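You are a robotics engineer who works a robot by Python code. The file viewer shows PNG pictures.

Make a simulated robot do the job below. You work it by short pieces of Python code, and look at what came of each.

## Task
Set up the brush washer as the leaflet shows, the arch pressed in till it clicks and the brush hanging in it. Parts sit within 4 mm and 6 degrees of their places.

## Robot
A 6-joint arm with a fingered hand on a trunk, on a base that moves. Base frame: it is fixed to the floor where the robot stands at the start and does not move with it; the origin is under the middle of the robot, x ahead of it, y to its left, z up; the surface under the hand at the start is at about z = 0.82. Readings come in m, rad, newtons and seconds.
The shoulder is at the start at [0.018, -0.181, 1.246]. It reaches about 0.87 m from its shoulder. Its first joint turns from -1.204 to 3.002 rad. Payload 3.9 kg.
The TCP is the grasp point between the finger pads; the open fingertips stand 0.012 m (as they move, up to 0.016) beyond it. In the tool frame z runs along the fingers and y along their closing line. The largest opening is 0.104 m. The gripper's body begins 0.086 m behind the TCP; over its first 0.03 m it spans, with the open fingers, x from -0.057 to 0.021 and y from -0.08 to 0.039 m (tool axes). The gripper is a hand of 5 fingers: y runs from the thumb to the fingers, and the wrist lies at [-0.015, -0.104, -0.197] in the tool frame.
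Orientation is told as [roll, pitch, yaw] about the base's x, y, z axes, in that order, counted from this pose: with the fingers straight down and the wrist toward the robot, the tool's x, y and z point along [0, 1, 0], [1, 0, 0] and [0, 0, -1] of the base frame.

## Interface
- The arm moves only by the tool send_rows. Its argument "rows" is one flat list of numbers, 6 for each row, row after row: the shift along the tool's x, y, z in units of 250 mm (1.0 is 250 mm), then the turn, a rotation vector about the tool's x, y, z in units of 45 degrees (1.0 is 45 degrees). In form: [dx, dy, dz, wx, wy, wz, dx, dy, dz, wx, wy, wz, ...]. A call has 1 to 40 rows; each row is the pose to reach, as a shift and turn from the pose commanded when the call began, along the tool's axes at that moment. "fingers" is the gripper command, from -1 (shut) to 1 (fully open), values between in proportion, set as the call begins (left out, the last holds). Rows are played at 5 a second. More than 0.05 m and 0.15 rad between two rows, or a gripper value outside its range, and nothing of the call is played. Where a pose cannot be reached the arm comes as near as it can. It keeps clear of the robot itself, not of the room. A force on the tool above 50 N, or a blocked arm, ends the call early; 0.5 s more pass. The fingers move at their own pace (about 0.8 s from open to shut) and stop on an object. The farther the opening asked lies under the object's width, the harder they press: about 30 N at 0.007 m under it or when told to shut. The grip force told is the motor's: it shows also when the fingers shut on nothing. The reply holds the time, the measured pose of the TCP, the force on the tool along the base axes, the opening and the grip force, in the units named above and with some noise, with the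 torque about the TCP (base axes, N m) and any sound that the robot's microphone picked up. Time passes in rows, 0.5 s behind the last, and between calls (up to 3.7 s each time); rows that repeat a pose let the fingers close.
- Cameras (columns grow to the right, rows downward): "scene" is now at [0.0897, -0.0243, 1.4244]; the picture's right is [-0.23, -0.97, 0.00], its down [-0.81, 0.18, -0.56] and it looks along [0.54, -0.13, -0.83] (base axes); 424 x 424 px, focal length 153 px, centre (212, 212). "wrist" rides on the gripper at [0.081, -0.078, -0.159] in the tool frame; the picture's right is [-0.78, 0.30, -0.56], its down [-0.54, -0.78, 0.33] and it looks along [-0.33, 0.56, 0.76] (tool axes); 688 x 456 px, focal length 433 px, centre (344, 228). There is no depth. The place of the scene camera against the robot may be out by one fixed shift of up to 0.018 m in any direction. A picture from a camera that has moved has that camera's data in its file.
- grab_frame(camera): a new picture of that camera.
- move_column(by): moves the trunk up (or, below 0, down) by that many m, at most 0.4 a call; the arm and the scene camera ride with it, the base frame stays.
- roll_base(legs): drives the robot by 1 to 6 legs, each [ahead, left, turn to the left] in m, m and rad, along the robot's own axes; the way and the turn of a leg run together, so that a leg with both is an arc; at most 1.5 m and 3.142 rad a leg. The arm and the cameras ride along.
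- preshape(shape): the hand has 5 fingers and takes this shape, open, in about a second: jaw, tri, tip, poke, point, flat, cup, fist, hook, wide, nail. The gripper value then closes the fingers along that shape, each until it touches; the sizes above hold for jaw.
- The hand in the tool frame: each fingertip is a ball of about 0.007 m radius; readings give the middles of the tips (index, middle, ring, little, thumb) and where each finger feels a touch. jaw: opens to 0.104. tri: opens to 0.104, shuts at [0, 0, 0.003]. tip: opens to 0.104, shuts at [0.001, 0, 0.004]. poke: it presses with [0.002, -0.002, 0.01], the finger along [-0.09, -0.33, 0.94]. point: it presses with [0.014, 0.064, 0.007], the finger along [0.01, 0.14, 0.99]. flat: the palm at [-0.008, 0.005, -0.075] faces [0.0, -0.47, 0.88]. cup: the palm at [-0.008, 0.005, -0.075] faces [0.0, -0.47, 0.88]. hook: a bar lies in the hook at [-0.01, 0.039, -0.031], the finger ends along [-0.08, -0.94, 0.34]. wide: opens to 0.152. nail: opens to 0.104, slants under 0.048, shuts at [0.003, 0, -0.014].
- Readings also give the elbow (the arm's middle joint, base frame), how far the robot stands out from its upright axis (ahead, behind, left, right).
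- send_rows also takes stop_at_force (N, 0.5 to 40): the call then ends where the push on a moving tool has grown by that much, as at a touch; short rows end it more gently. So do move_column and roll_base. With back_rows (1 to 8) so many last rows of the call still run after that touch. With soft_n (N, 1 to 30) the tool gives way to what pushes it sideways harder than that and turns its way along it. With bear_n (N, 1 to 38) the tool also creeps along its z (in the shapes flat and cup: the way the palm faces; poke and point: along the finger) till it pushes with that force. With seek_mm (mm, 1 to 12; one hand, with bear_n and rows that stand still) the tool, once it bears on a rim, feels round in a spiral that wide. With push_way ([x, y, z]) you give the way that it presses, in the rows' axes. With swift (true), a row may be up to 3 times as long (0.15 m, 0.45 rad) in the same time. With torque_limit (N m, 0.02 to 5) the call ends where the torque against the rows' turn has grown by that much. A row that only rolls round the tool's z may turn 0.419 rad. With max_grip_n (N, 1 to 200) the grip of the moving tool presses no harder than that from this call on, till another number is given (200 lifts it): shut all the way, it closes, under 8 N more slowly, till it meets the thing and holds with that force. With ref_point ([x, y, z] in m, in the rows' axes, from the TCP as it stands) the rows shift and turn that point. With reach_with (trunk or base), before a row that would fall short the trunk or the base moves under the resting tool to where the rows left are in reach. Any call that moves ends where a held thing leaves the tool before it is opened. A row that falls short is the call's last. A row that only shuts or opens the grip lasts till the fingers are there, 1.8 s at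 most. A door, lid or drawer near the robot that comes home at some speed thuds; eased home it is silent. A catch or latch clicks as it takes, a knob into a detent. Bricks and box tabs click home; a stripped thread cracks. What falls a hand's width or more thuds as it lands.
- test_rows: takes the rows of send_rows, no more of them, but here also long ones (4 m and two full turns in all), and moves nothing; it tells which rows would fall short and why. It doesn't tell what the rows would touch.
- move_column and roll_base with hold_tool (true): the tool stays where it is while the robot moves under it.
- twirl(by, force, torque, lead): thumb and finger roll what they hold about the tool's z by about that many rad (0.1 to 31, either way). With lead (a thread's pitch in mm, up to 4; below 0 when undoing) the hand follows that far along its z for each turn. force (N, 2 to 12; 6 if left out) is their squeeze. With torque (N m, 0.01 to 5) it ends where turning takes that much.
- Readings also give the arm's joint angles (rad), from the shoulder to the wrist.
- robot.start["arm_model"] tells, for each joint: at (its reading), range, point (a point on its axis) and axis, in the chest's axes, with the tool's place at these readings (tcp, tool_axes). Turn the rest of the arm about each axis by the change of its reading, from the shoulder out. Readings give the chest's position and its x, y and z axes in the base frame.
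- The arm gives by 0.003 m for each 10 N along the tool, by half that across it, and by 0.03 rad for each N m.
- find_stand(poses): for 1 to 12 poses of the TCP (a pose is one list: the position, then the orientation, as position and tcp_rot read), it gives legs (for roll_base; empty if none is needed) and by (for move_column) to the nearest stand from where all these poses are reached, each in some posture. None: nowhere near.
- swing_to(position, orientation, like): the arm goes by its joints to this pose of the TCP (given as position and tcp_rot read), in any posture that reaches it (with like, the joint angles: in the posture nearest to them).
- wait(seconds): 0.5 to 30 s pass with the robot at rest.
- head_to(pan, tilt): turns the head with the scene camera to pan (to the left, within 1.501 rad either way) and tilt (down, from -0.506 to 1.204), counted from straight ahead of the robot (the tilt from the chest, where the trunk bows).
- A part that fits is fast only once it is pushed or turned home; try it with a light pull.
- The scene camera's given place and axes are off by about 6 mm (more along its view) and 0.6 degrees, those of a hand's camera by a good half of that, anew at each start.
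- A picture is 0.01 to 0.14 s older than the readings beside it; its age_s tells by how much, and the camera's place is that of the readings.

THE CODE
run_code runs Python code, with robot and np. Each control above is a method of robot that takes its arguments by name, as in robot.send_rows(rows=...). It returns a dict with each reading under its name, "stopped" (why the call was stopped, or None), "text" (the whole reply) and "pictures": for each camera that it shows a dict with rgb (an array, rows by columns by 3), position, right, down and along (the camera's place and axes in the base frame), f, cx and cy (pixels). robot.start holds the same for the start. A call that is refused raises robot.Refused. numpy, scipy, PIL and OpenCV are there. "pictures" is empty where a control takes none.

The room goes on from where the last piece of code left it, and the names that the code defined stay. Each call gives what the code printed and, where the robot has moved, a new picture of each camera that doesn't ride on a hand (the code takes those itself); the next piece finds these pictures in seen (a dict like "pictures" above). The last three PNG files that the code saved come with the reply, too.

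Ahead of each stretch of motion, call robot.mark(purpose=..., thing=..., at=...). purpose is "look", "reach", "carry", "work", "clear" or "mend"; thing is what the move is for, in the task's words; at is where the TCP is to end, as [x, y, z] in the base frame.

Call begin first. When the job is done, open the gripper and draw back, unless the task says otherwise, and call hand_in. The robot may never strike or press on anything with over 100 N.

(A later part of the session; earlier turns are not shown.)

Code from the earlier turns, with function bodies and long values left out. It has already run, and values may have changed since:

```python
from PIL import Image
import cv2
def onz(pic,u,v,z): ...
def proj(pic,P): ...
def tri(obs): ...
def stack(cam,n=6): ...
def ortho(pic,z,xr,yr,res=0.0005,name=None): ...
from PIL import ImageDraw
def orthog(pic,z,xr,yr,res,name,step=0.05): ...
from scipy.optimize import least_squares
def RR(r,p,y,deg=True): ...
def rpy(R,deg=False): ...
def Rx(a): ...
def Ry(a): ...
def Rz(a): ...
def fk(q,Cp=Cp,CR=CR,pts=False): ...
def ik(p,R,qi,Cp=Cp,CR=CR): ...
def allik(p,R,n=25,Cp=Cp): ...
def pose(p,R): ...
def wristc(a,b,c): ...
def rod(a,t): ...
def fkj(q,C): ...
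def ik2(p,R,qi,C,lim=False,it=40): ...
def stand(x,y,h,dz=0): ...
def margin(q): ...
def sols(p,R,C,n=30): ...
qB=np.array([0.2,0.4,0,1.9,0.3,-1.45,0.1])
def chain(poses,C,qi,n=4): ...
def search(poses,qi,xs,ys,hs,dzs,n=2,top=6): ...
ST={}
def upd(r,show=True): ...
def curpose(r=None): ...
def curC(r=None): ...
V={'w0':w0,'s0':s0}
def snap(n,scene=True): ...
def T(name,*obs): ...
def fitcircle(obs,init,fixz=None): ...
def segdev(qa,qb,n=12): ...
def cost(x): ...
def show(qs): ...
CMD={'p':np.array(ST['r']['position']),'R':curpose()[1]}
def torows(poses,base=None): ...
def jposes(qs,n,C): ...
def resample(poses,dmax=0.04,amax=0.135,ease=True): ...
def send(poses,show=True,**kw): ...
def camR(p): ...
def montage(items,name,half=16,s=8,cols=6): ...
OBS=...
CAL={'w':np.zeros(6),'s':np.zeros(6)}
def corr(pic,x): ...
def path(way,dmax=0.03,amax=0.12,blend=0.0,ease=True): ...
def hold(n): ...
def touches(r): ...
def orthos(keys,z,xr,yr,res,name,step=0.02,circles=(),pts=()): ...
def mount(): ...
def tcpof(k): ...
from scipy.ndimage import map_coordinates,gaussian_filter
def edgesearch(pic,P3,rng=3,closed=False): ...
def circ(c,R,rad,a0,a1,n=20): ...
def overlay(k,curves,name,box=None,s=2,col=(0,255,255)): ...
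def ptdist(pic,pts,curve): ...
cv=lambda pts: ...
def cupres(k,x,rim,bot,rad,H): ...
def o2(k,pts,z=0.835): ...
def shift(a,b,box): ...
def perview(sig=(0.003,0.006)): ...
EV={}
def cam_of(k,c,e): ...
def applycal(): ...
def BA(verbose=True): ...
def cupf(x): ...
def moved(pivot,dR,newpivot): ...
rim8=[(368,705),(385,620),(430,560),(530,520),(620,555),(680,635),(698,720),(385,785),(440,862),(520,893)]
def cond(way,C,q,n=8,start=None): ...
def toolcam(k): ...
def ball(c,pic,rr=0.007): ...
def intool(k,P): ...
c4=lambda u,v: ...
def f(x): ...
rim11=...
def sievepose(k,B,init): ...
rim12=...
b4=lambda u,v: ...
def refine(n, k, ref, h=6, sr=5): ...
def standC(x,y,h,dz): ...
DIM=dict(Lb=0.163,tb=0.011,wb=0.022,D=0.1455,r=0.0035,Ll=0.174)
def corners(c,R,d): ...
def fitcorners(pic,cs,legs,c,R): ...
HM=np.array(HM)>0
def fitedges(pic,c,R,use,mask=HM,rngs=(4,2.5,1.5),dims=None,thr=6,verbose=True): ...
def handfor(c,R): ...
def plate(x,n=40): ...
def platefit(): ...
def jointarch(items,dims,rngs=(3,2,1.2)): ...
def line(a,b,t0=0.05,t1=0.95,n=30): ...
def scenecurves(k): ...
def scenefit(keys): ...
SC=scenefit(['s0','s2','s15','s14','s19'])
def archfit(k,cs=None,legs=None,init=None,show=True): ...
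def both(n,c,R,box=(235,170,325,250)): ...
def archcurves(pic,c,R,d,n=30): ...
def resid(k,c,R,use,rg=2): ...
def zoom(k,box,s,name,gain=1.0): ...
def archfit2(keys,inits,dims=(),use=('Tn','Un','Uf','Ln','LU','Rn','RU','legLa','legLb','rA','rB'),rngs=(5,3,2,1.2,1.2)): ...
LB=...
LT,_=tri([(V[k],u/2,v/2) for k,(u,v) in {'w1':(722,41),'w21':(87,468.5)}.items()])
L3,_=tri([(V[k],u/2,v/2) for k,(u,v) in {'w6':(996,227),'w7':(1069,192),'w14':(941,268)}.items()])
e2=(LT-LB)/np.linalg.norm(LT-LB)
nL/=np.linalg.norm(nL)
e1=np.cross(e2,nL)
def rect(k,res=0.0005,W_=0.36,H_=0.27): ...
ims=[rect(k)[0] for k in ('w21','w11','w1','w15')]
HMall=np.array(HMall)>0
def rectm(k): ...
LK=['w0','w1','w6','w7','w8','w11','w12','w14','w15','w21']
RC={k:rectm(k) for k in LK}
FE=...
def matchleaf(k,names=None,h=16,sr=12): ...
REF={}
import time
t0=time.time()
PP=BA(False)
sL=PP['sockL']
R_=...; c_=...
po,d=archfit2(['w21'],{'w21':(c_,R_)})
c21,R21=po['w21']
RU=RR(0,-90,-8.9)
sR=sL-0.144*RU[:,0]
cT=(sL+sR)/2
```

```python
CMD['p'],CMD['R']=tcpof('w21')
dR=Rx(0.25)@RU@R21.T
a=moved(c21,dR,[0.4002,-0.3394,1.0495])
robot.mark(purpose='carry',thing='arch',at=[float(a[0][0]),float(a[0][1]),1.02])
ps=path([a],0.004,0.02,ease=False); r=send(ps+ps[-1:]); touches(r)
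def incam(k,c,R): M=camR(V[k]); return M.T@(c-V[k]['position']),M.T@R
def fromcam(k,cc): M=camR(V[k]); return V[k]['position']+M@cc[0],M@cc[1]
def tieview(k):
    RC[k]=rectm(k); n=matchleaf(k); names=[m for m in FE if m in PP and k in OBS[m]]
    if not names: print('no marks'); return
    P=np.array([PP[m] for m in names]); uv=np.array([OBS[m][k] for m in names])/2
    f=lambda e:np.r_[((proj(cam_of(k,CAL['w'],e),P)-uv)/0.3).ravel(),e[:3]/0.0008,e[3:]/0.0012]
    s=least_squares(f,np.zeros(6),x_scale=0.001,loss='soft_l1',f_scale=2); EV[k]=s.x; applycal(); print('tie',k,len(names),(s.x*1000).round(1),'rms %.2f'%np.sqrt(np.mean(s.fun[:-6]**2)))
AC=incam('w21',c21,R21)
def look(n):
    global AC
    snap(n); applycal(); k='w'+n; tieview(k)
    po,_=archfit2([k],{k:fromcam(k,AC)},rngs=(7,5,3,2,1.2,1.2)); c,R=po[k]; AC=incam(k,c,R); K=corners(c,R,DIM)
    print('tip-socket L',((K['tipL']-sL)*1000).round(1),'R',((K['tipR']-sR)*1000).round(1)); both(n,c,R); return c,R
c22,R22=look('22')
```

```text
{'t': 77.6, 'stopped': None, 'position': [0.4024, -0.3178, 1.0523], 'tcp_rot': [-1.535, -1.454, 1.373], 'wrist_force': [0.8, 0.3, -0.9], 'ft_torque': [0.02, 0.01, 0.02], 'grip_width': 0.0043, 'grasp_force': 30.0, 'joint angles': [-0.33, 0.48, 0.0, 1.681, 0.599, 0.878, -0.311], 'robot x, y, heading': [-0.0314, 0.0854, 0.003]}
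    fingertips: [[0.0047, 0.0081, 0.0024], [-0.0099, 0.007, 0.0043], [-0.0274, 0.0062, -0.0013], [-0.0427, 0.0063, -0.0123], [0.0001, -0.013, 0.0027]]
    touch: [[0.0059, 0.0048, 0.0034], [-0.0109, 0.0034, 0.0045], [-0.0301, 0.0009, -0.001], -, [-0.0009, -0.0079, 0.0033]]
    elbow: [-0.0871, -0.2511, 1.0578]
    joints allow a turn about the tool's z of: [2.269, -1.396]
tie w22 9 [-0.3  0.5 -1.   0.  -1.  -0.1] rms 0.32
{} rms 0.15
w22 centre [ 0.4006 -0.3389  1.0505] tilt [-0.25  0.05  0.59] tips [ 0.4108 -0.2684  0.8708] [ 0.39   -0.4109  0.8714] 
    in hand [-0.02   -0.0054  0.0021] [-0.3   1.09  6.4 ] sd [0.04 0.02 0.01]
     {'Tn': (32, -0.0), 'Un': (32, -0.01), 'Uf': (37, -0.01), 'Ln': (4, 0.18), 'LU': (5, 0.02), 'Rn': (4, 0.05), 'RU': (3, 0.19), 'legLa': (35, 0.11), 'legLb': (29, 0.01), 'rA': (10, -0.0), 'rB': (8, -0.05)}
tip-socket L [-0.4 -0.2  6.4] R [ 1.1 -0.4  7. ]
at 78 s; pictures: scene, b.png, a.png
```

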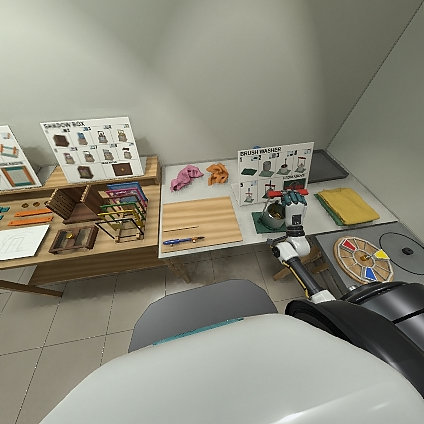

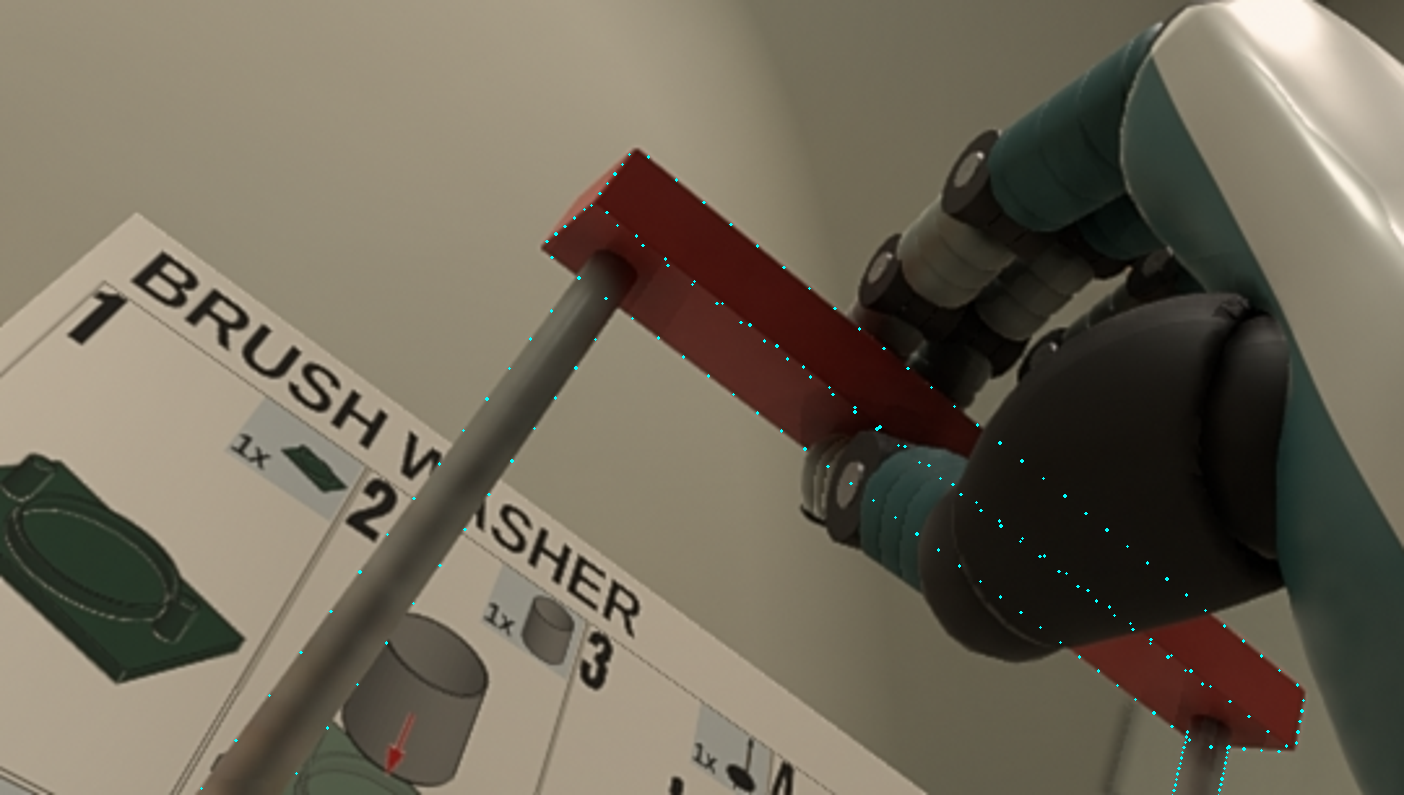

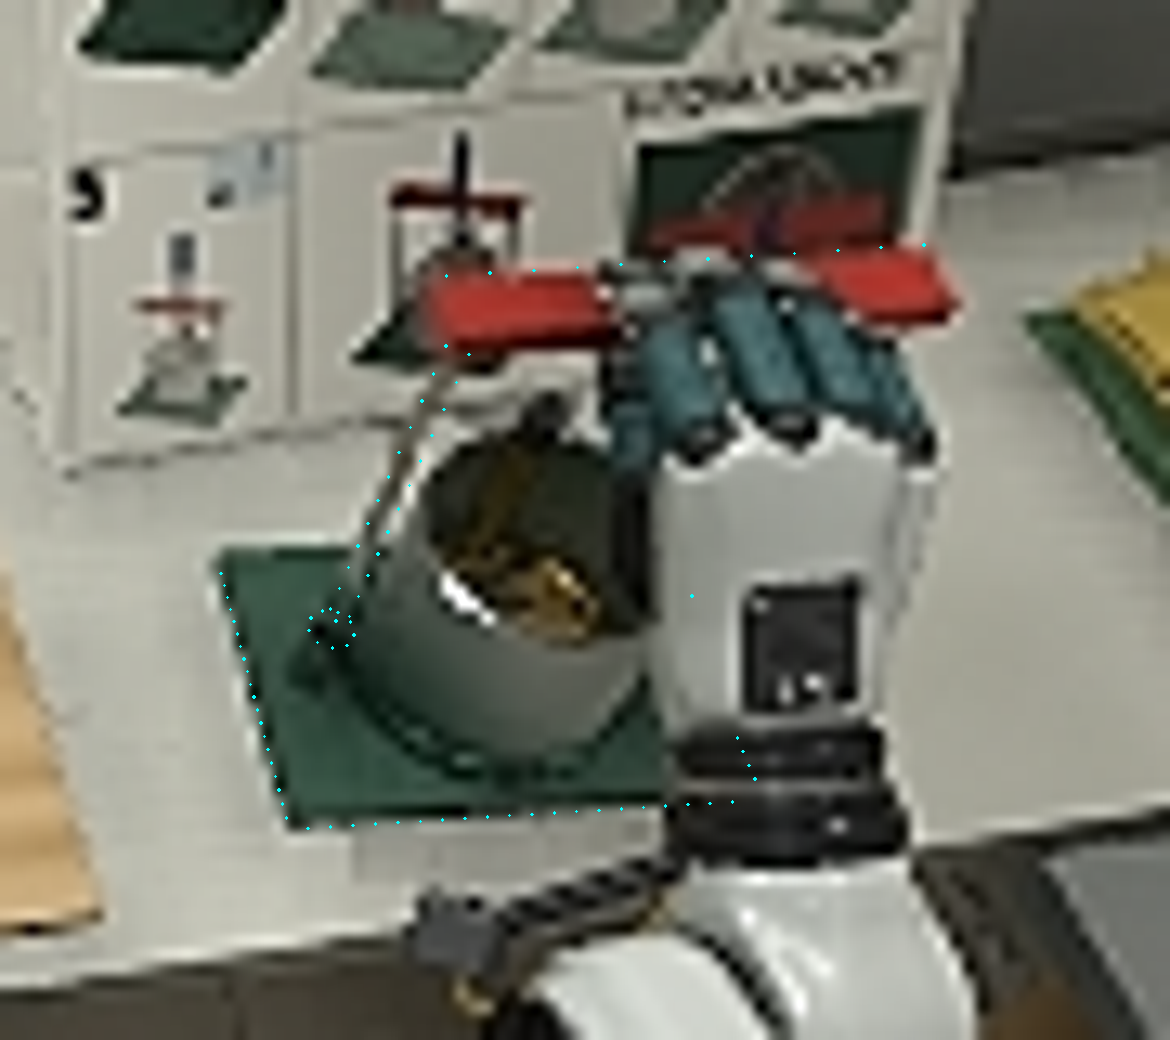

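```python
dR=Rx(0.15)@RU@R22.T
a=moved(c22,dR,[0.4002,-0.3392,1.046]); b=moved(c22,dR,[0.4002,-0.3392,1.003])
robot.mark(purpose='carry',thing='arch',at=b[0].tolist())
r=send([a]+[(a[0]+(b[0]-a[0])*t,b[1]) for t in np.linspace(0,1,12)[1:]],stop_at_force=6,show=False)
if not r['stopped']: print(r['text'])
c23,R23=look('23')
```

```text
t: 80.6
position: [0.4026, -0.3192, 1.0154]
tcp_rot: [-1.53, -1.464, 1.358]
wrist_force: [0.9, -3.4, -0.6]
ft_torque: [0.05, 0.0, -0.04]
grip_width: 0.0044
grasp_force: 29.9
shape: jaw
fingertips: [[0.0064, 0.008, 0.0032], [-0.0109, 0.0089, 0.0045], [-0.0279, 0.0057, -0.0008], [-0.0427, 0.0063, -0.0123], [-0.0005, -0.012, 0.0031]]
touch: [[0.0072, 0.0057, 0.003], [-0.0111, 0.0031, 0.004], [-0.029, 0.001, 0.0004], -, [0.0004, -0.0086, 0.0035]]
joint angles: [-0.267, 0.4, 0.0, 1.503, 0.471, 0.969, -0.211]
elbow: [-0.0717, -0.2259, 1.0448]
joints allow a turn about the tool's z of: [2.443, -1.745]
trunk travel left (down, up): [-0.448, 0.009]
robot x, y, heading: [-0.0314, 0.0853, 0.003]
stands out: [0.448, 0.288, 0.284, 0.454]
chest position: [-0.0613, 0.0789, 1.342]
chest axes: [[1.0, 0.0019, -0.0003], [-0.0019, 1.0, 0.0038], [0.0003, -0.0038, 1.0]]
head pan, tilt: [-0.229, 0.944]
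heard: snap
stopped in row 12: the force on the tool changed by as much as was asked; the commanded pose now lies on the row's line, as far along as the tool got
tie w23 9 [-0.2 -0.5 -0.3 -0.1 -0.1 -0.7] rms 0.30
{} rms 0.15
w23 centre [ 0.4003 -0.3397  1.0124] tilt [0.02 0.21 0.53] tips [ 0.4102 -0.2684  0.833 ] [ 0.3892 -0.4109  0.8331] 
    in hand [-0.021  -0.0044  0.0024] [-0.11  1.48  6.  ] sd [0.04 0.02 0.01]
     {'Tn': (31, -0.0), 'Un': (28, -0.01), 'Uf': (36, -0.02), 'Ln': (5, 0.0), 'LU': (5, -0.0), 'Rn': (4, 0.07), 'RU': (3, 0.17), 'legLa': (35, 0.0), 'legLb': (28, -0.0), 'rA': (9, -0.01), 'rB': (9, -0.01)}
tip-socket L [ -1.   -0.2 -31.4] R [  0.3  -0.4 -31.3]
at 81 s; pictures: scene, b.png, a.png
```

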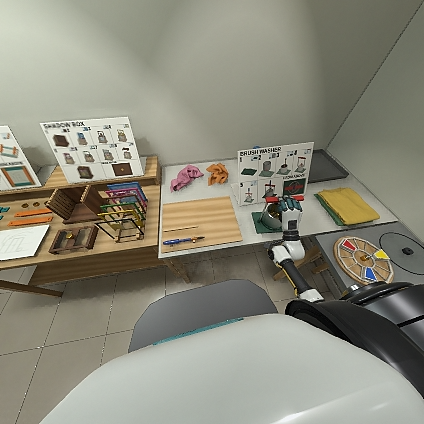

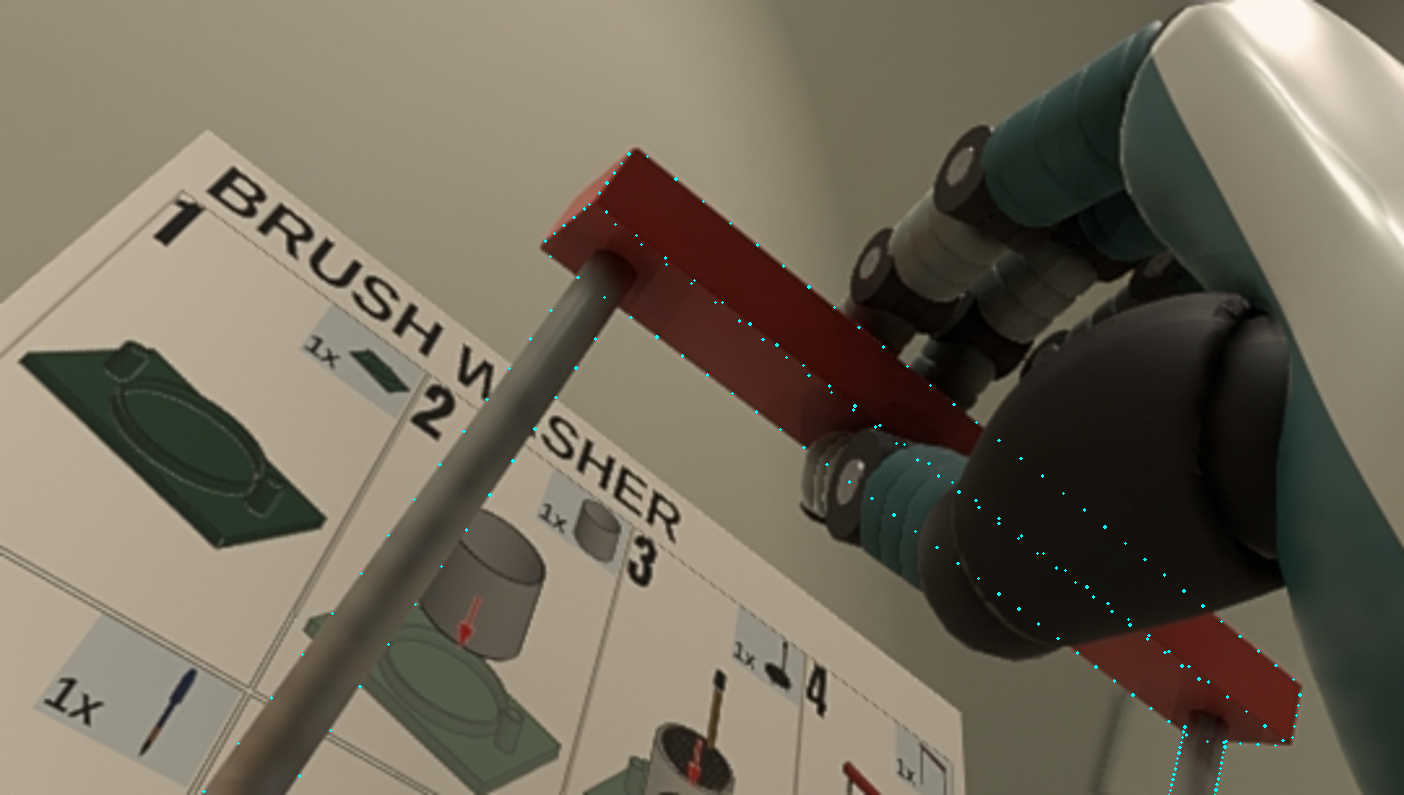

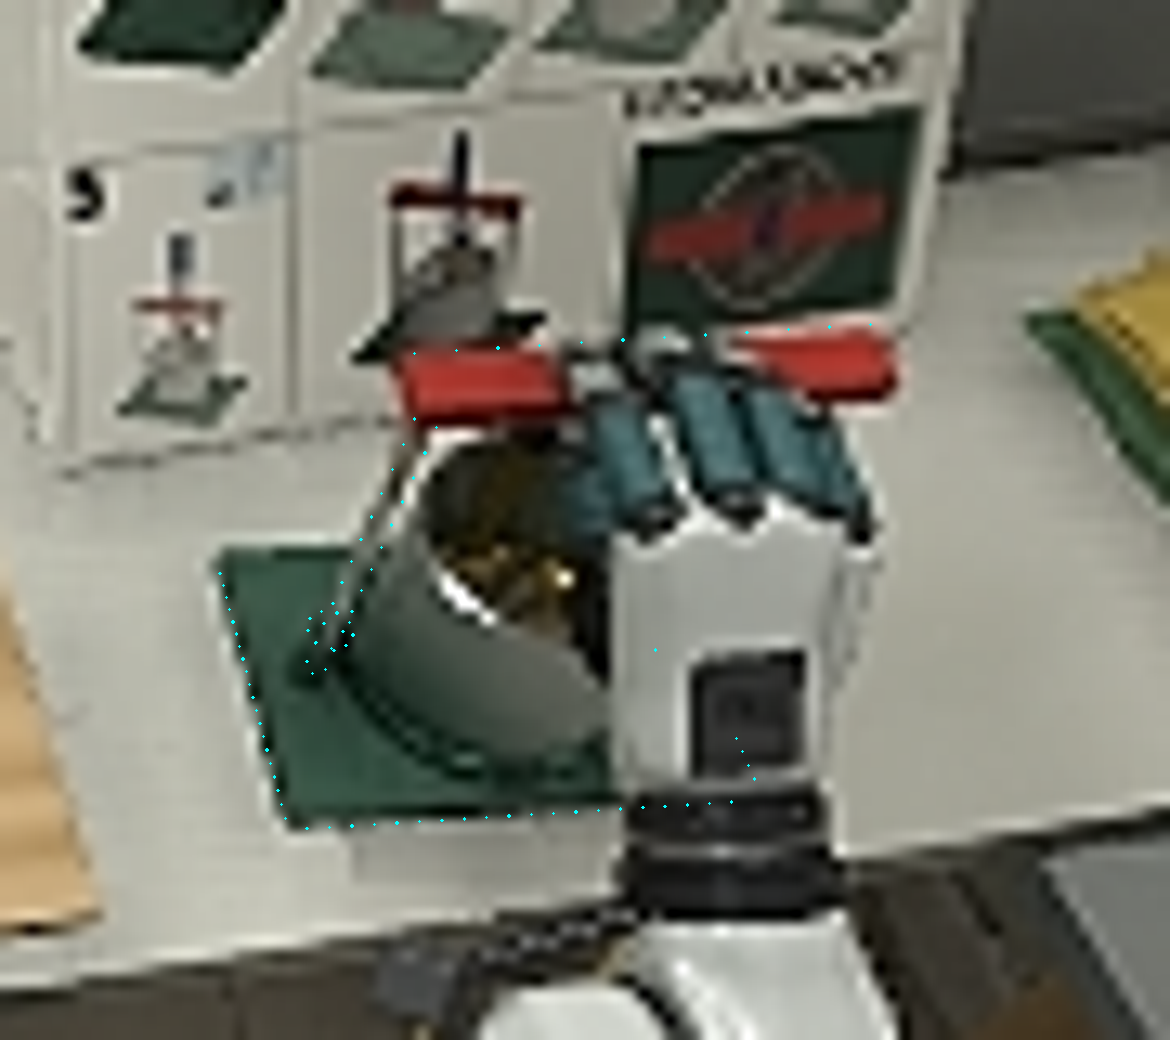

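```python
CMD['p'],CMD['R']=tcpof('w23')
robot.mark(purpose='work',thing='arch',at=(CMD['p']-[0,0,0.003]).tolist())
p=CMD['p'].copy()
r=send([(p-[0,0,0.002*i],CMD['R']) for i in range(1,6)],stop_at_force=14,show=False)
if not r['stopped']: print(r['text'])
c24,R24=look('24')
```

```text
t: 82.3
position: [0.4007, -0.3186, 1.0142]
tcp_rot: [-1.576, -1.465, 1.403]
wrist_force: [0.6, -2.3, 2.1]
ft_torque: [0.0, -0.04, 0.0]
grip_width: 0.0044
grasp_force: 30.4
shape: jaw
fingertips: [[0.0077, 0.0088, 0.0032], [-0.0099, 0.0076, 0.004], [-0.0276, 0.0068, -0.0014], [-0.0427, 0.0063, -0.0123], [-0.0005, -0.012, 0.0031]]
touch: [[0.0066, 0.0053, 0.0041], [-0.0096, 0.0045, 0.004], [-0.0293, 0.0021, -0.0007], -, [-0.0009, -0.0068, 0.0025]]
joint angles: [-0.262, 0.4, 0.0, 1.491, 0.466, 0.979, -0.204]
elbow: [-0.0699, -0.2245, 1.0423]
joints allow a turn about the tool's z of: [2.443, -1.745]
trunk travel left (down, up): [-0.448, 0.009]
robot x, y, heading: [-0.0315, 0.0854, 0.003]
stands out: [0.448, 0.288, 0.284, 0.455]
chest position: [-0.0606, 0.0796, 1.3446]
chest axes: [[1.0, 0.0021, -0.0001], [-0.0021, 1.0, 0.0034], [0.0001, -0.0034, 1.0]]
head pan, tilt: [-0.229, 0.944]
stopped in row 5: the force on the tool changed by as much as was asked; the commanded pose now lies on the row's line, as far along as the tool got
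tie w24 15 [-1.3 -0.   0.3  1.5  1.  -0.2] rms 0.37
{} rms 0.15
w24 centre [ 0.4004 -0.3395  1.0124] tilt [0.04 0.23 0.45] tips [ 0.4103 -0.2682  0.8331] [ 0.3891 -0.4106  0.833 ] 
    in hand [-0.0206 -0.0029  0.0013] [0.07 1.42 6.07] sd [0.04 0.02 0.01]
     {'Tn': (30, -0.0), 'Un': (28, -0.0), 'Uf': (37, -0.0), 'Ln': (5, 0.1), 'LU': (5, 0.09), 'Rn': (4, 0.05), 'RU': (3, 0.3), 'legLa': (35, -0.0), 'legLb': (28, -0.0), 'rA': (10, -0.05), 'rB': (9, -0.1)}
tip-socket L [ -0.9   0.1 -31.3] R [  0.2  -0.1 -31.3]
at 82 s; pictures: scene, b.png, a.png
```

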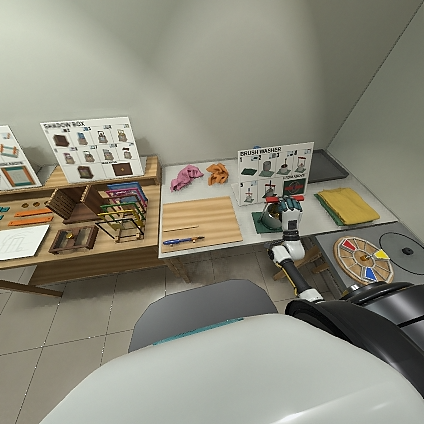

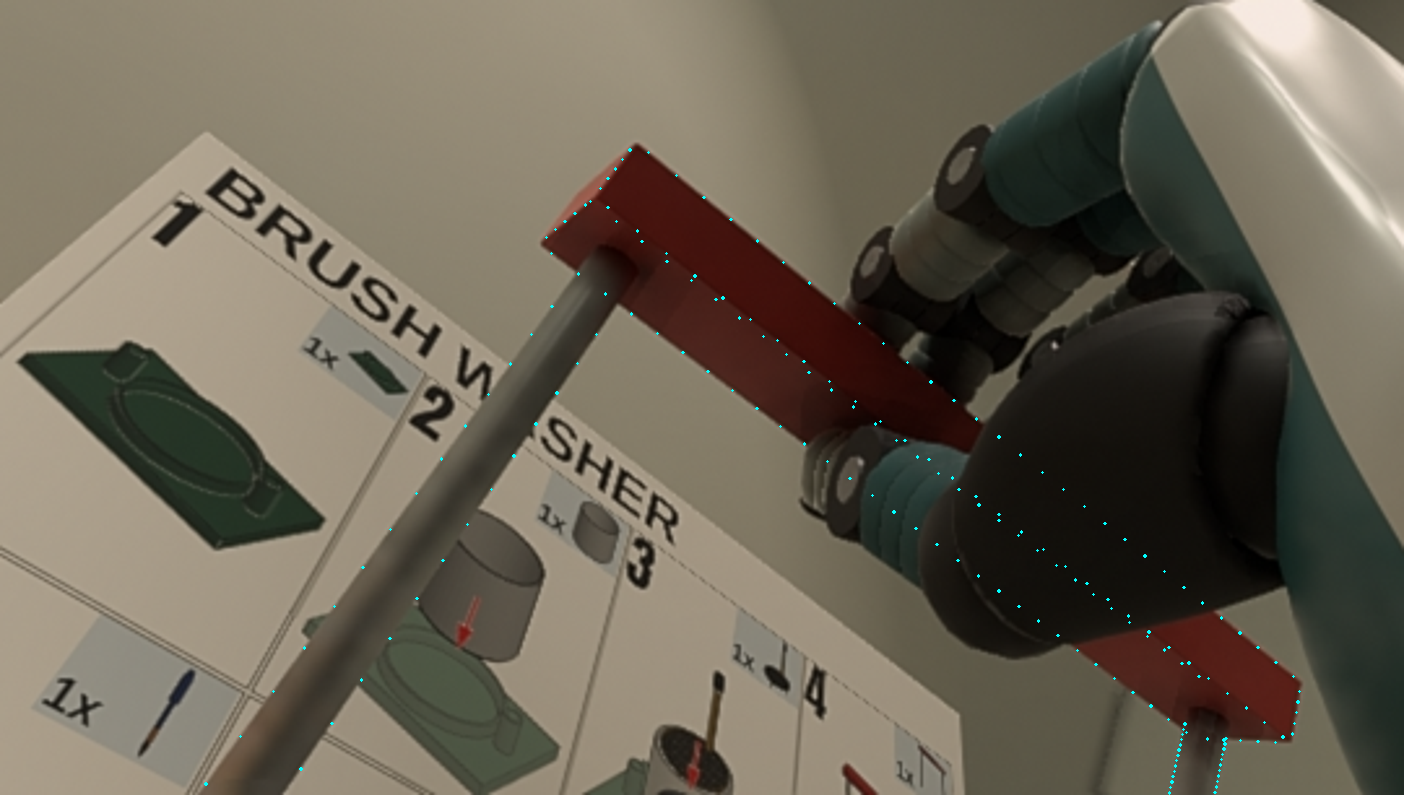

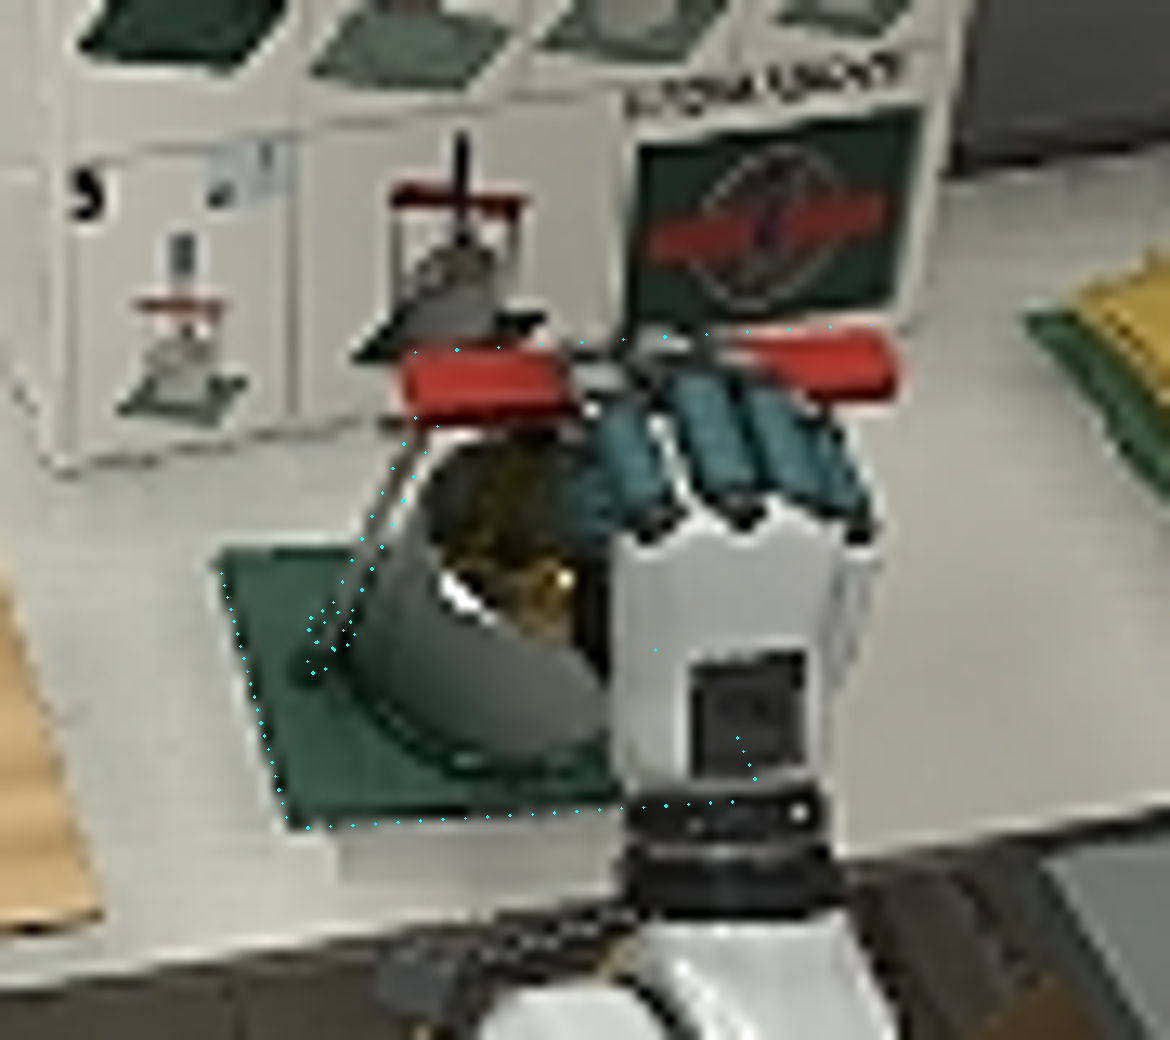

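```python
CMD['p'],CMD['R']=tcpof('w24'); p=CMD['p'].copy()
robot.mark(purpose='work',thing='arch',at=(p+[0,0,0.004]).tolist())
r=send([(p+[0,0,0.0009*i],CMD['R']) for i in range(1,9)],stop_at_force=6,show=False)
if not r['stopped']: print(r['text'])
c25,R25=look('25')
```

```text
t: 84.8
position: [0.4022, -0.318, 1.0176]
tcp_rot: [-1.521, -1.465, 1.351]
wrist_force: [1.2, -1.9, -2.4]
ft_torque: [0.02, -0.04, 0.02]
grip_width: 0.0039
grasp_force: 30.2
shape: jaw
fingertips: [[0.0069, 0.0086, 0.0031], [-0.0111, 0.0073, 0.0035], [-0.0273, 0.0047, -0.0002], [-0.0421, 0.0039, -0.0122], [0.0012, -0.013, 0.003]]
touch: [[0.0072, 0.0037, 0.0026], [-0.0106, 0.0023, 0.0033], [-0.029, 0.0006, -0.0003], -, [-0.0001, -0.009, 0.0033]]
joint angles: [-0.271, 0.403, 0.0, 1.51, 0.476, 0.967, -0.213]
elbow: [-0.0728, -0.2235, 1.0431]
joints allow a turn about the tool's z of: [2.443, -1.745]
trunk travel left (down, up): [-0.448, 0.009]
robot x, y, heading: [-0.0314, 0.0854, 0.003]
stands out: [0.447, 0.288, 0.284, 0.454]
chest position: [-0.0597, 0.0791, 1.3438]
chest axes: [[1.0, 0.002, -0.0005], [-0.0019, 1.0, 0.0039], [0.0005, -0.0039, 1.0]]
head pan, tilt: [-0.229, 0.944]
stopped in row 8: the force on the tool changed by as much as was asked; the commanded pose now lies on the row's line, as far along as the tool got
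tie w25 11 [-0.6 -0.  -0.3  0.6 -0.4 -0.7] rms 0.34
{} rms 0.15
w25 centre [ 0.4006 -0.3395  1.0125] tilt [0.08 0.19 0.42] tips [ 0.4107 -0.2681  0.8332] [ 0.3894 -0.4105  0.8331] 
    in hand [-0.0205 -0.0055  0.0022] [-0.2   1.42  6.04] sd [0.05 0.03 0.01]
     {'Tn': (33, 0.01), 'Un': (27, 0.0), 'Uf': (37, -0.0), 'Ln': (4, 0.2), 'LU': (5, 0.11), 'Rn': (4, 0.0), 'RU': (4, 0.19), 'legLa': (33, 0.0), 'legLb': (29, 0.0), 'rA': (8, -0.05), 'rB': (7, -0.0)}
tip-socket L [ -0.5   0.2 -31.2] R [  0.5  -0.  -31.3]
at 85 s; pictures: scene, b.png, a.png
```

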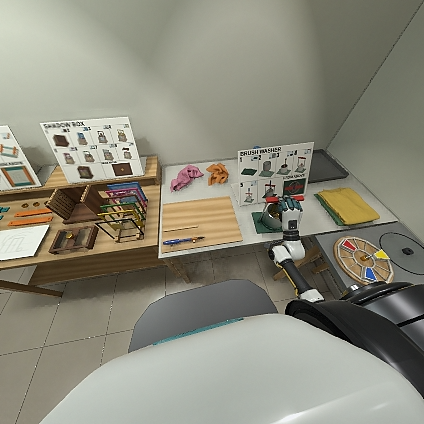

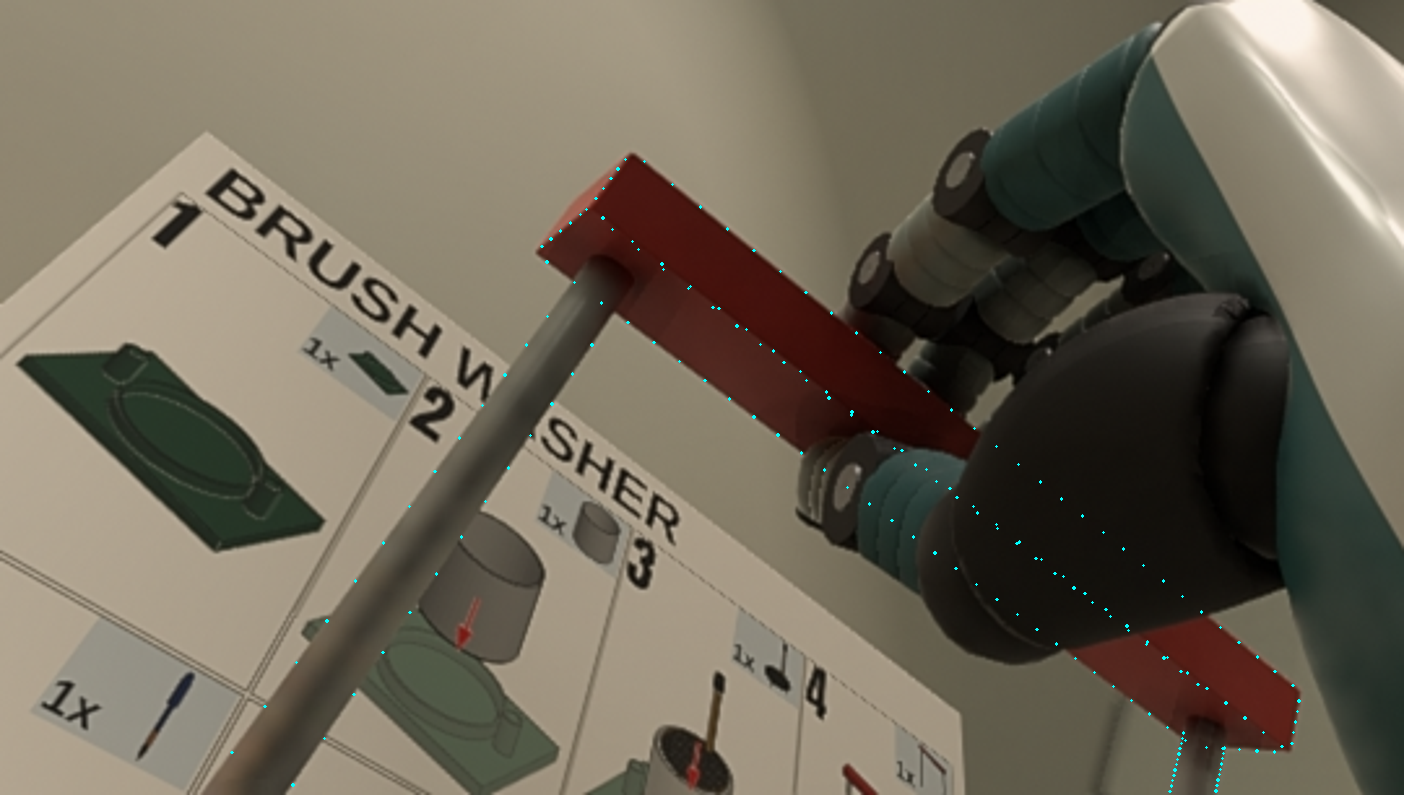

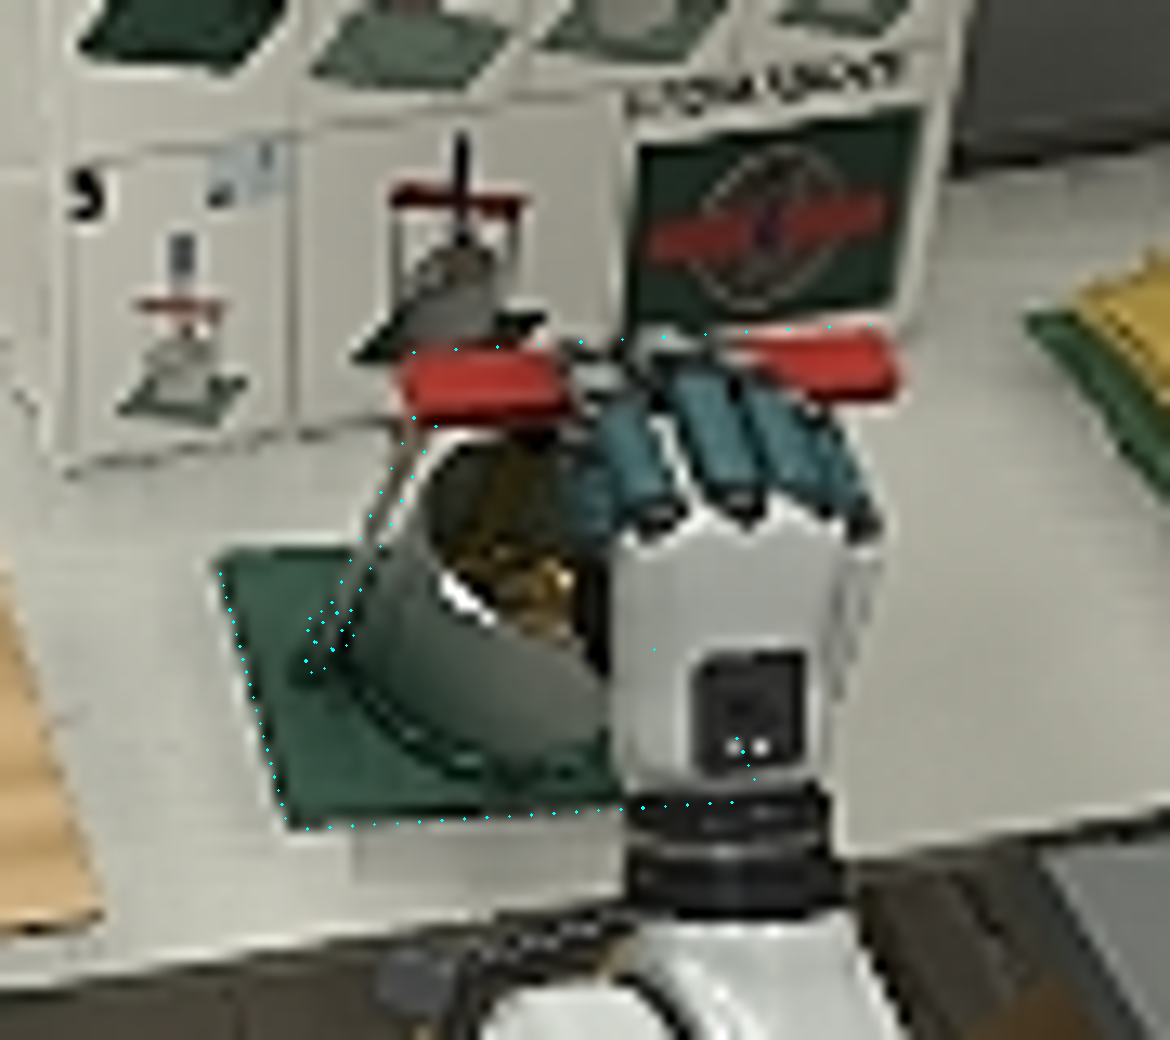

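```python
HOLE=np.array([0.4005,-0.3395,1.0185]); ARCH=(c25,R25)
def Rbr(phi,rho=0): return Rz(phi-90)@RR(90-rho,0,0)
res=[]
for phi in (0,15,30,45,60,75,90):
  for st in [(x,y,0,0.1) for x in (-0.12,-0.06,0) for y in (-0.1,-0.03,0.05,0.12)]:
    C=standC(*st); R=Rbr(phi); top=HOLE+[0,0,0.2]; bot=HOLE+[0,0,0.04]
    for seed in ([-0.1,0.5,0,1.9,0.2,-0.3,1.5],[-0.2,0.8,0,1.7,-0.3,0.7,2.3],[-0.2,0.6,0,1.9,1.2,-0.5,0.5],[-0.2,0.6,0,1.9,-1.2,-0.5,2.5],[-0.2,0.6,0,1.9,1.2,0.5,0.5]):
        q,e=ik2(top,R,np.array(seed),C)
        if e>1e-3 or margin(q)<0.1: continue
        o=cond([(top,R),(bot,R)],C,q,start=(top,R),n=6)
        if max(x[2] for x in o)<0.002: res.append((min(x[0] for x in o),min(x[1] for x in o),phi,st,q.round(2),o[-1][3]))
res.sort(key=lambda t:-min(t[0],0.06)-0.03*min(t[1],0.5))
seen_=set()
for x in res:
    key=(x[2],x[3],round(x[4][4],1))
    if key in seen_: continue
    seen_.add(key)
    if len(seen_)<28: print(*x)
for st in [(-0.03,0.42,0,0.1),(-0.03,0.46,0,0.1),(-0.03,0.5,0,0.1),(-0.08,0.46,0,0.1)]:
    C=standC(*st); q,e=ik2(np.array([0.394,0.208,0.846]),RR(0,0,-3.6),qB,C); print(st,q.round(2),e)
```

```text
0.066 0.73 90 (-0.12, -0.1, 0, 0.1) [ 0.3   0.87  0.    1.75  2.11 -0.86  0.56] [ 0.26  0.64  0.    1.38  2.13 -1.04  0.12]
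0.056 0.55 90 (-0.12, -0.03, 0, 0.1) [ 0.35  0.97  0.    1.52  2.31 -1.    0.38] [ 0.37  0.72  0.    1.12  2.23 -1.22  0.01]
0.063 0.18 0 (-0.12, -0.03, 0, 0.1) [ 0.1   0.42  0.    2.33  2.56  1.21 -0.85] [-0.1   0.2   0.    2.03  2.15  0.8  -0.5 ]
0.068 0.1 0 (-0.12, 0.05, 0, 0.1) [ 0.06  0.86  0.    2.24  2.76  1.25 -0.5 ] [-0.1   0.5   0.    1.96  2.3   0.86 -0.32]
0.057 0.1 15 (-0.12, -0.1, 0, 0.1) [ 0.06  0.4   0.    2.37  2.76  1.04 -0.95] [-0.15  0.19  0.    2.07  2.33  0.58 -0.65]
0.053 0.16 0 (-0.12, -0.1, 0, 0.1) [ 0.08 -0.03  0.    2.35  2.35  1.01 -1.11] [-0.1  -0.1   0.    2.04  1.95  0.69 -0.59]
0.047 0.25 75 (-0.12, 0.05, 0, 0.1) [ 0.17  1.2   0.    1.49  2.62 -0.75  0.2 ] [ 0.25  0.86  0.    1.1   2.44 -1.01 -0.08]
0.039 0.43 75 (-0.12, -0.03, 0, 0.1) [ 0.09  1.16  0.    1.78  2.44 -0.49  0.37] [ 0.11  0.8   0.    1.44  2.35 -0.76  0.02]
0.041 0.28 90 (-0.06, -0.1, 0, 0.1) [ 0.04  1.19  0.    1.9   2.58 -0.64  0.26] [ 0.03  0.78  0.    1.59  2.33 -0.91  0.05]
0.045 0.11 90 (-0.06, 0.05, 0, 0.1) [ 0.16  1.24  0.    1.37  2.75 -1.12  0.1 ] [ 0.29  0.89  0.    0.98  2.44 -1.38 -0.1 ]
0.031 0.49 75 (-0.12, -0.1, 0, 0.1) [ 0.08  0.94  0.    2.03  1.73 -0.44  0.91] [ 0.05  0.67  0.    1.66  2.08 -0.62  0.21]
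0.05 -0.16 0 (-0.12, -0.03, 0, 0.1) [ 0.12 -0.07  0.    2.03 -0.99 -0.81  2.29] [-0.07  0.06  0.    1.63 -1.52 -0.65  3.16]
0.037 0.27 45 (-0.12, -0.1, 0, 0.1) [-0.01  0.38  0.    2.24  0.22 -0.62  1.78] [-0.14  0.25  0.    1.93  0.5  -0.21  1.33]
0.053 -0.29 0 (-0.06, 0.05, 0, 0.1) [-0.14  0.45  0.    2.2  -0.77 -1.    2.62] [-0.27  0.36  0.    1.75 -1.33 -0.72  3.3 ]
0.048 -0.18 0 (-0.06, -0.03, 0, 0.1) [-0.05 -0.11  0.    2.23 -0.96 -0.81  2.23] [-0.25  0.08  0.    1.8  -1.53 -0.66  3.19]
0.049 -0.24 0 (-0.12, 0.05, 0, 0.1) [ 0.07  0.32  0.    2.01 -0.78 -0.91  2.5 ] [-0.08  0.3   0.    1.59 -1.35 -0.65  3.25]
0.034 0.14 45 (-0.06, -0.1, 0, 0.1) [-0.24  0.54  0.    2.37 -0.01 -0.52  2.1 ] [-0.34  0.28  0.    2.06  0.33 -0.13  1.51]
0.047 -0.31 90 (-0.06, -0.1, 0, 0.1) [-0.8   2.    0.    1.97  1.14  0.93  1.83] [-1.46  2.45  0.    1.65  1.53  1.5   1.58]
0.046 -0.4 0 (-0.12, 0.12, 0, 0.1) [-0.01  0.66  0.    1.93 -0.65 -0.9   2.79] [-0.08  0.5   0.    1.49 -1.28 -0.62  3.4 ]
0.042 -0.27 0 (0, -0.03, 0, 0.1) [-0.23 -0.15  0.    2.41 -0.96 -0.77  2.2 ] [-0.44  0.11  0.    1.93 -1.57 -0.69  3.27]
0.021 0.43 45 (-0.12, -0.03, 0, 0.1) [-0.13  0.78  0.    2.08  0.04 -0.33  2.31] [-0.16  0.49  0.    1.85  0.62 -0.08  1.44]
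0.048 -0.49 75 (-0.12, 0.05, 0, 0.1) [-0.9   1.99  0.    1.59  1.21  1.05  2.01] [-1.64  2.38  0.    1.19  1.73  1.57  1.9 ]
0.022 0.34 60 (-0.12, -0.1, 0, 0.1) [-0.02  0.7   0.    2.17  0.76 -0.44  1.6 ] [-0.1   0.56  0.    1.89  1.5  -0.29  0.66]
0.02 0.34 75 (-0.12, 0.12, 0, 0.1) [ 0.34  1.14  0.    1.18  2.52 -1.03  0.2 ] [ 0.58  0.84  0.    0.57  2.29 -1.35 -0.18]
0.041 -0.38 90 (-0.06, -0.03, 0, 0.1) [-0.8   1.88  0.    1.75  0.89  1.02  2.08] [-1.53  2.35  0.    1.44  1.42  1.57  1.74]
0.044 -0.56 90 (-0.06, 0.05, 0, 0.1) [-0.92  1.91  0.    1.45  0.85  1.28  2.21] [-1.71  2.32  0.    1.08  1.45  1.74  1.95]
0.021 0.17 30 (-0.12, 0.05, 0, 0.1) [-0.31  1.6   0.    2.15  2.69  0.77  0.4 ] [-0.21  0.87  0.    1.86  2.35  0.34  0.07]
(-0.03, 0.42, 0, 0.1) [-0.08 -0.09  0.    1.83 -0.12 -1.11  0.04] 0.00013579824499848977
(-0.03, 0.46, 0, 0.1) [-0.08  0.05  0.    1.84  0.   -1.11  0.08] 1.5453726229213155e-05
(-0.03, 0.5, 0, 0.1) [-0.09  0.19  0.    1.82  0.12 -1.08  0.13] 8.758125467610554e-06
(-0.08, 0.46, 0, 0.1) [ 0.07  0.04  0.    1.67  0.   -1.1   0.08] 1.8217009770816238e-05
at 85 s; pictures: none, as the robot has not moved
```

```python
res=[]
for phi in (75,85,95):
  for st in [(x,y,0,0.1) for x in (-0.14,-0.1,-0.06) for y in (-0.1,-0.03,0.05,0.12)]:
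    C=standC(*st); R=Rbr(phi,15); top=HOLE+[0,0,0.2]; bot=HOLE+[0,0,0.04]
    for seed in ([0.3,0.87,0,1.75,2.0,-0.86,0.56],):
        q,e=ik2(top,R,np.array(seed),C)
        if e>1e-3 or margin(q)<0.1: continue
        o=cond([(top,R),(bot,R)],C,q,start=(top,R),n=6)
        if max(x[2] for x in o)<0.002: res.append((min(x[0] for x in o),min(x[1] for x in o),phi,st,q.round(2),o[-1][3]))
res.sort(key=lambda t:-min(t[0],0.06)-0.03*min(t[1],0.5))
for x in res[:14]: print(*x)
Rpk=Rz(-3.6)@RR(-15,0,0); print(Rpk[:,2])
for st in [(-0.1,0.46,0,0.1),(-0.1,0.5,0,0.1),(-0.1,0.54,0,0.1),(-0.05,0.52,0,0.1)]:
    C=standC(*st); q,e=ik2(np.array([0.394,0.205,0.846]),Rpk,qB,C); print(st,q.round(2),e)
bt=PP['btip']; print(bt)
orthos(['w2'],0.843,(0.36,0.42),(0.01,0.2),0.00015,'a.png',step=0.01)
orthos(['s0'],0.843,(0.35,0.44),(0.0,0.26),0.0002,'b.png',step=0.01)
orthos(['s0'],0.72,(-0.3,0.5),(-1.1,-0.2),0.001,'c.png',step=0.1)
```

```text
0.064 0.66 85 (-0.14, -0.1, 0, 0.1) [ 0.37  0.82  0.    1.85  1.66 -0.94  0.79] [ 0.24  0.64  0.    1.58  1.73 -0.93  0.34]
0.063 0.86 85 (-0.14, -0.03, 0, 0.1) [ 0.4   0.96  0.    1.65  1.93 -0.97  0.58] [ 0.31  0.75  0.    1.36  1.94 -1.03  0.16]
0.067 0.82 95 (-0.14, -0.1, 0, 0.1) [ 0.51  0.76  0.    1.67  1.8  -1.17  0.6 ] [ 0.39  0.6   0.    1.38  1.81 -1.18  0.19]
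0.067 0.69 95 (-0.1, -0.1, 0, 0.1) [ 0.35  0.93  0.    1.82  1.95 -1.02  0.6 ] [ 0.23  0.7   0.    1.55  1.91 -1.09  0.21]
0.059 0.72 95 (-0.1, -0.03, 0, 0.1) [ 0.39  1.03  0.    1.6   2.14 -1.13  0.42] [ 0.32  0.79  0.    1.31  2.05 -1.22  0.06]
0.055 0.52 85 (-0.1, -0.1, 0, 0.1) [ 0.19  1.04  0.    2.    1.81 -0.72  0.79] [ 0.09  0.75  0.    1.73  1.83 -0.82  0.34]
0.054 0.69 95 (-0.14, -0.03, 0, 0.1) [ 0.57  0.85  0.    1.44  1.95 -1.27  0.44] [ 0.51  0.69  0.    1.11  1.91 -1.32  0.04]
0.051 0.5 75 (-0.14, -0.1, 0, 0.1) [ 0.25  0.83  0.    2.01  1.36 -0.78  1.07] [ 0.11  0.63  0.    1.76  1.52 -0.71  0.56]
0.051 0.67 75 (-0.14, -0.03, 0, 0.1) [ 0.22  1.06  0.    1.85  1.77 -0.68  0.81] [ 0.15  0.79  0.    1.57  1.86 -0.74  0.33]
0.051 0.76 75 (-0.14, 0.05, 0, 0.1) [ 0.3   1.15  0.    1.56  2.1  -0.82  0.49] [ 0.28  0.87  0.    1.26  2.09 -0.92  0.1 ]
0.046 0.53 85 (-0.1, 0.05, 0, 0.1) [ 0.29  1.21  0.    1.48  2.33 -1.02  0.29] [ 0.29  0.91  0.    1.18  2.19 -1.15 -0.02]
0.045 0.75 85 (-0.14, 0.05, 0, 0.1) [ 0.52  1.    0.    1.34  2.06 -1.17  0.38] [ 0.5   0.8   0.    0.98  2.01 -1.25 -0.02]
0.045 0.65 85 (-0.1, -0.03, 0, 0.1) [ 0.19  1.2   0.    1.78  2.21 -0.77  0.47] [ 0.14  0.87  0.    1.52  2.09 -0.91  0.14]
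0.045 0.57 95 (-0.06, -0.1, 0, 0.1) [ 0.16  1.17  0.    1.94  2.2  -0.8   0.49] [ 0.07  0.82  0.    1.69  2.04 -0.97  0.18]
[-0.0163 -0.2583 -0.9659]
(-0.1, 0.46, 0, 0.1) [ 0.14 -0.08  0.    1.52 -0.37 -1.03  0.05] 3.013868946156585e-06
(-0.1, 0.5, 0, 0.1) [ 0.14  0.02  0.    1.53 -0.26 -1.04  0.04] 0.00019854548711152178
(-0.1, 0.54, 0, 0.1) [ 0.14  0.13  0.    1.51 -0.15 -1.02  0.04] 4.554289452787628e-05
(-0.05, 0.52, 0, 0.1) [-0.01  0.09  0.    1.7  -0.2  -1.06  0.05] 5.104215459854758e-05
[0.3816 0.0258 0.8439]
at 85 s; pictures: a.png, b.png, c.png
```

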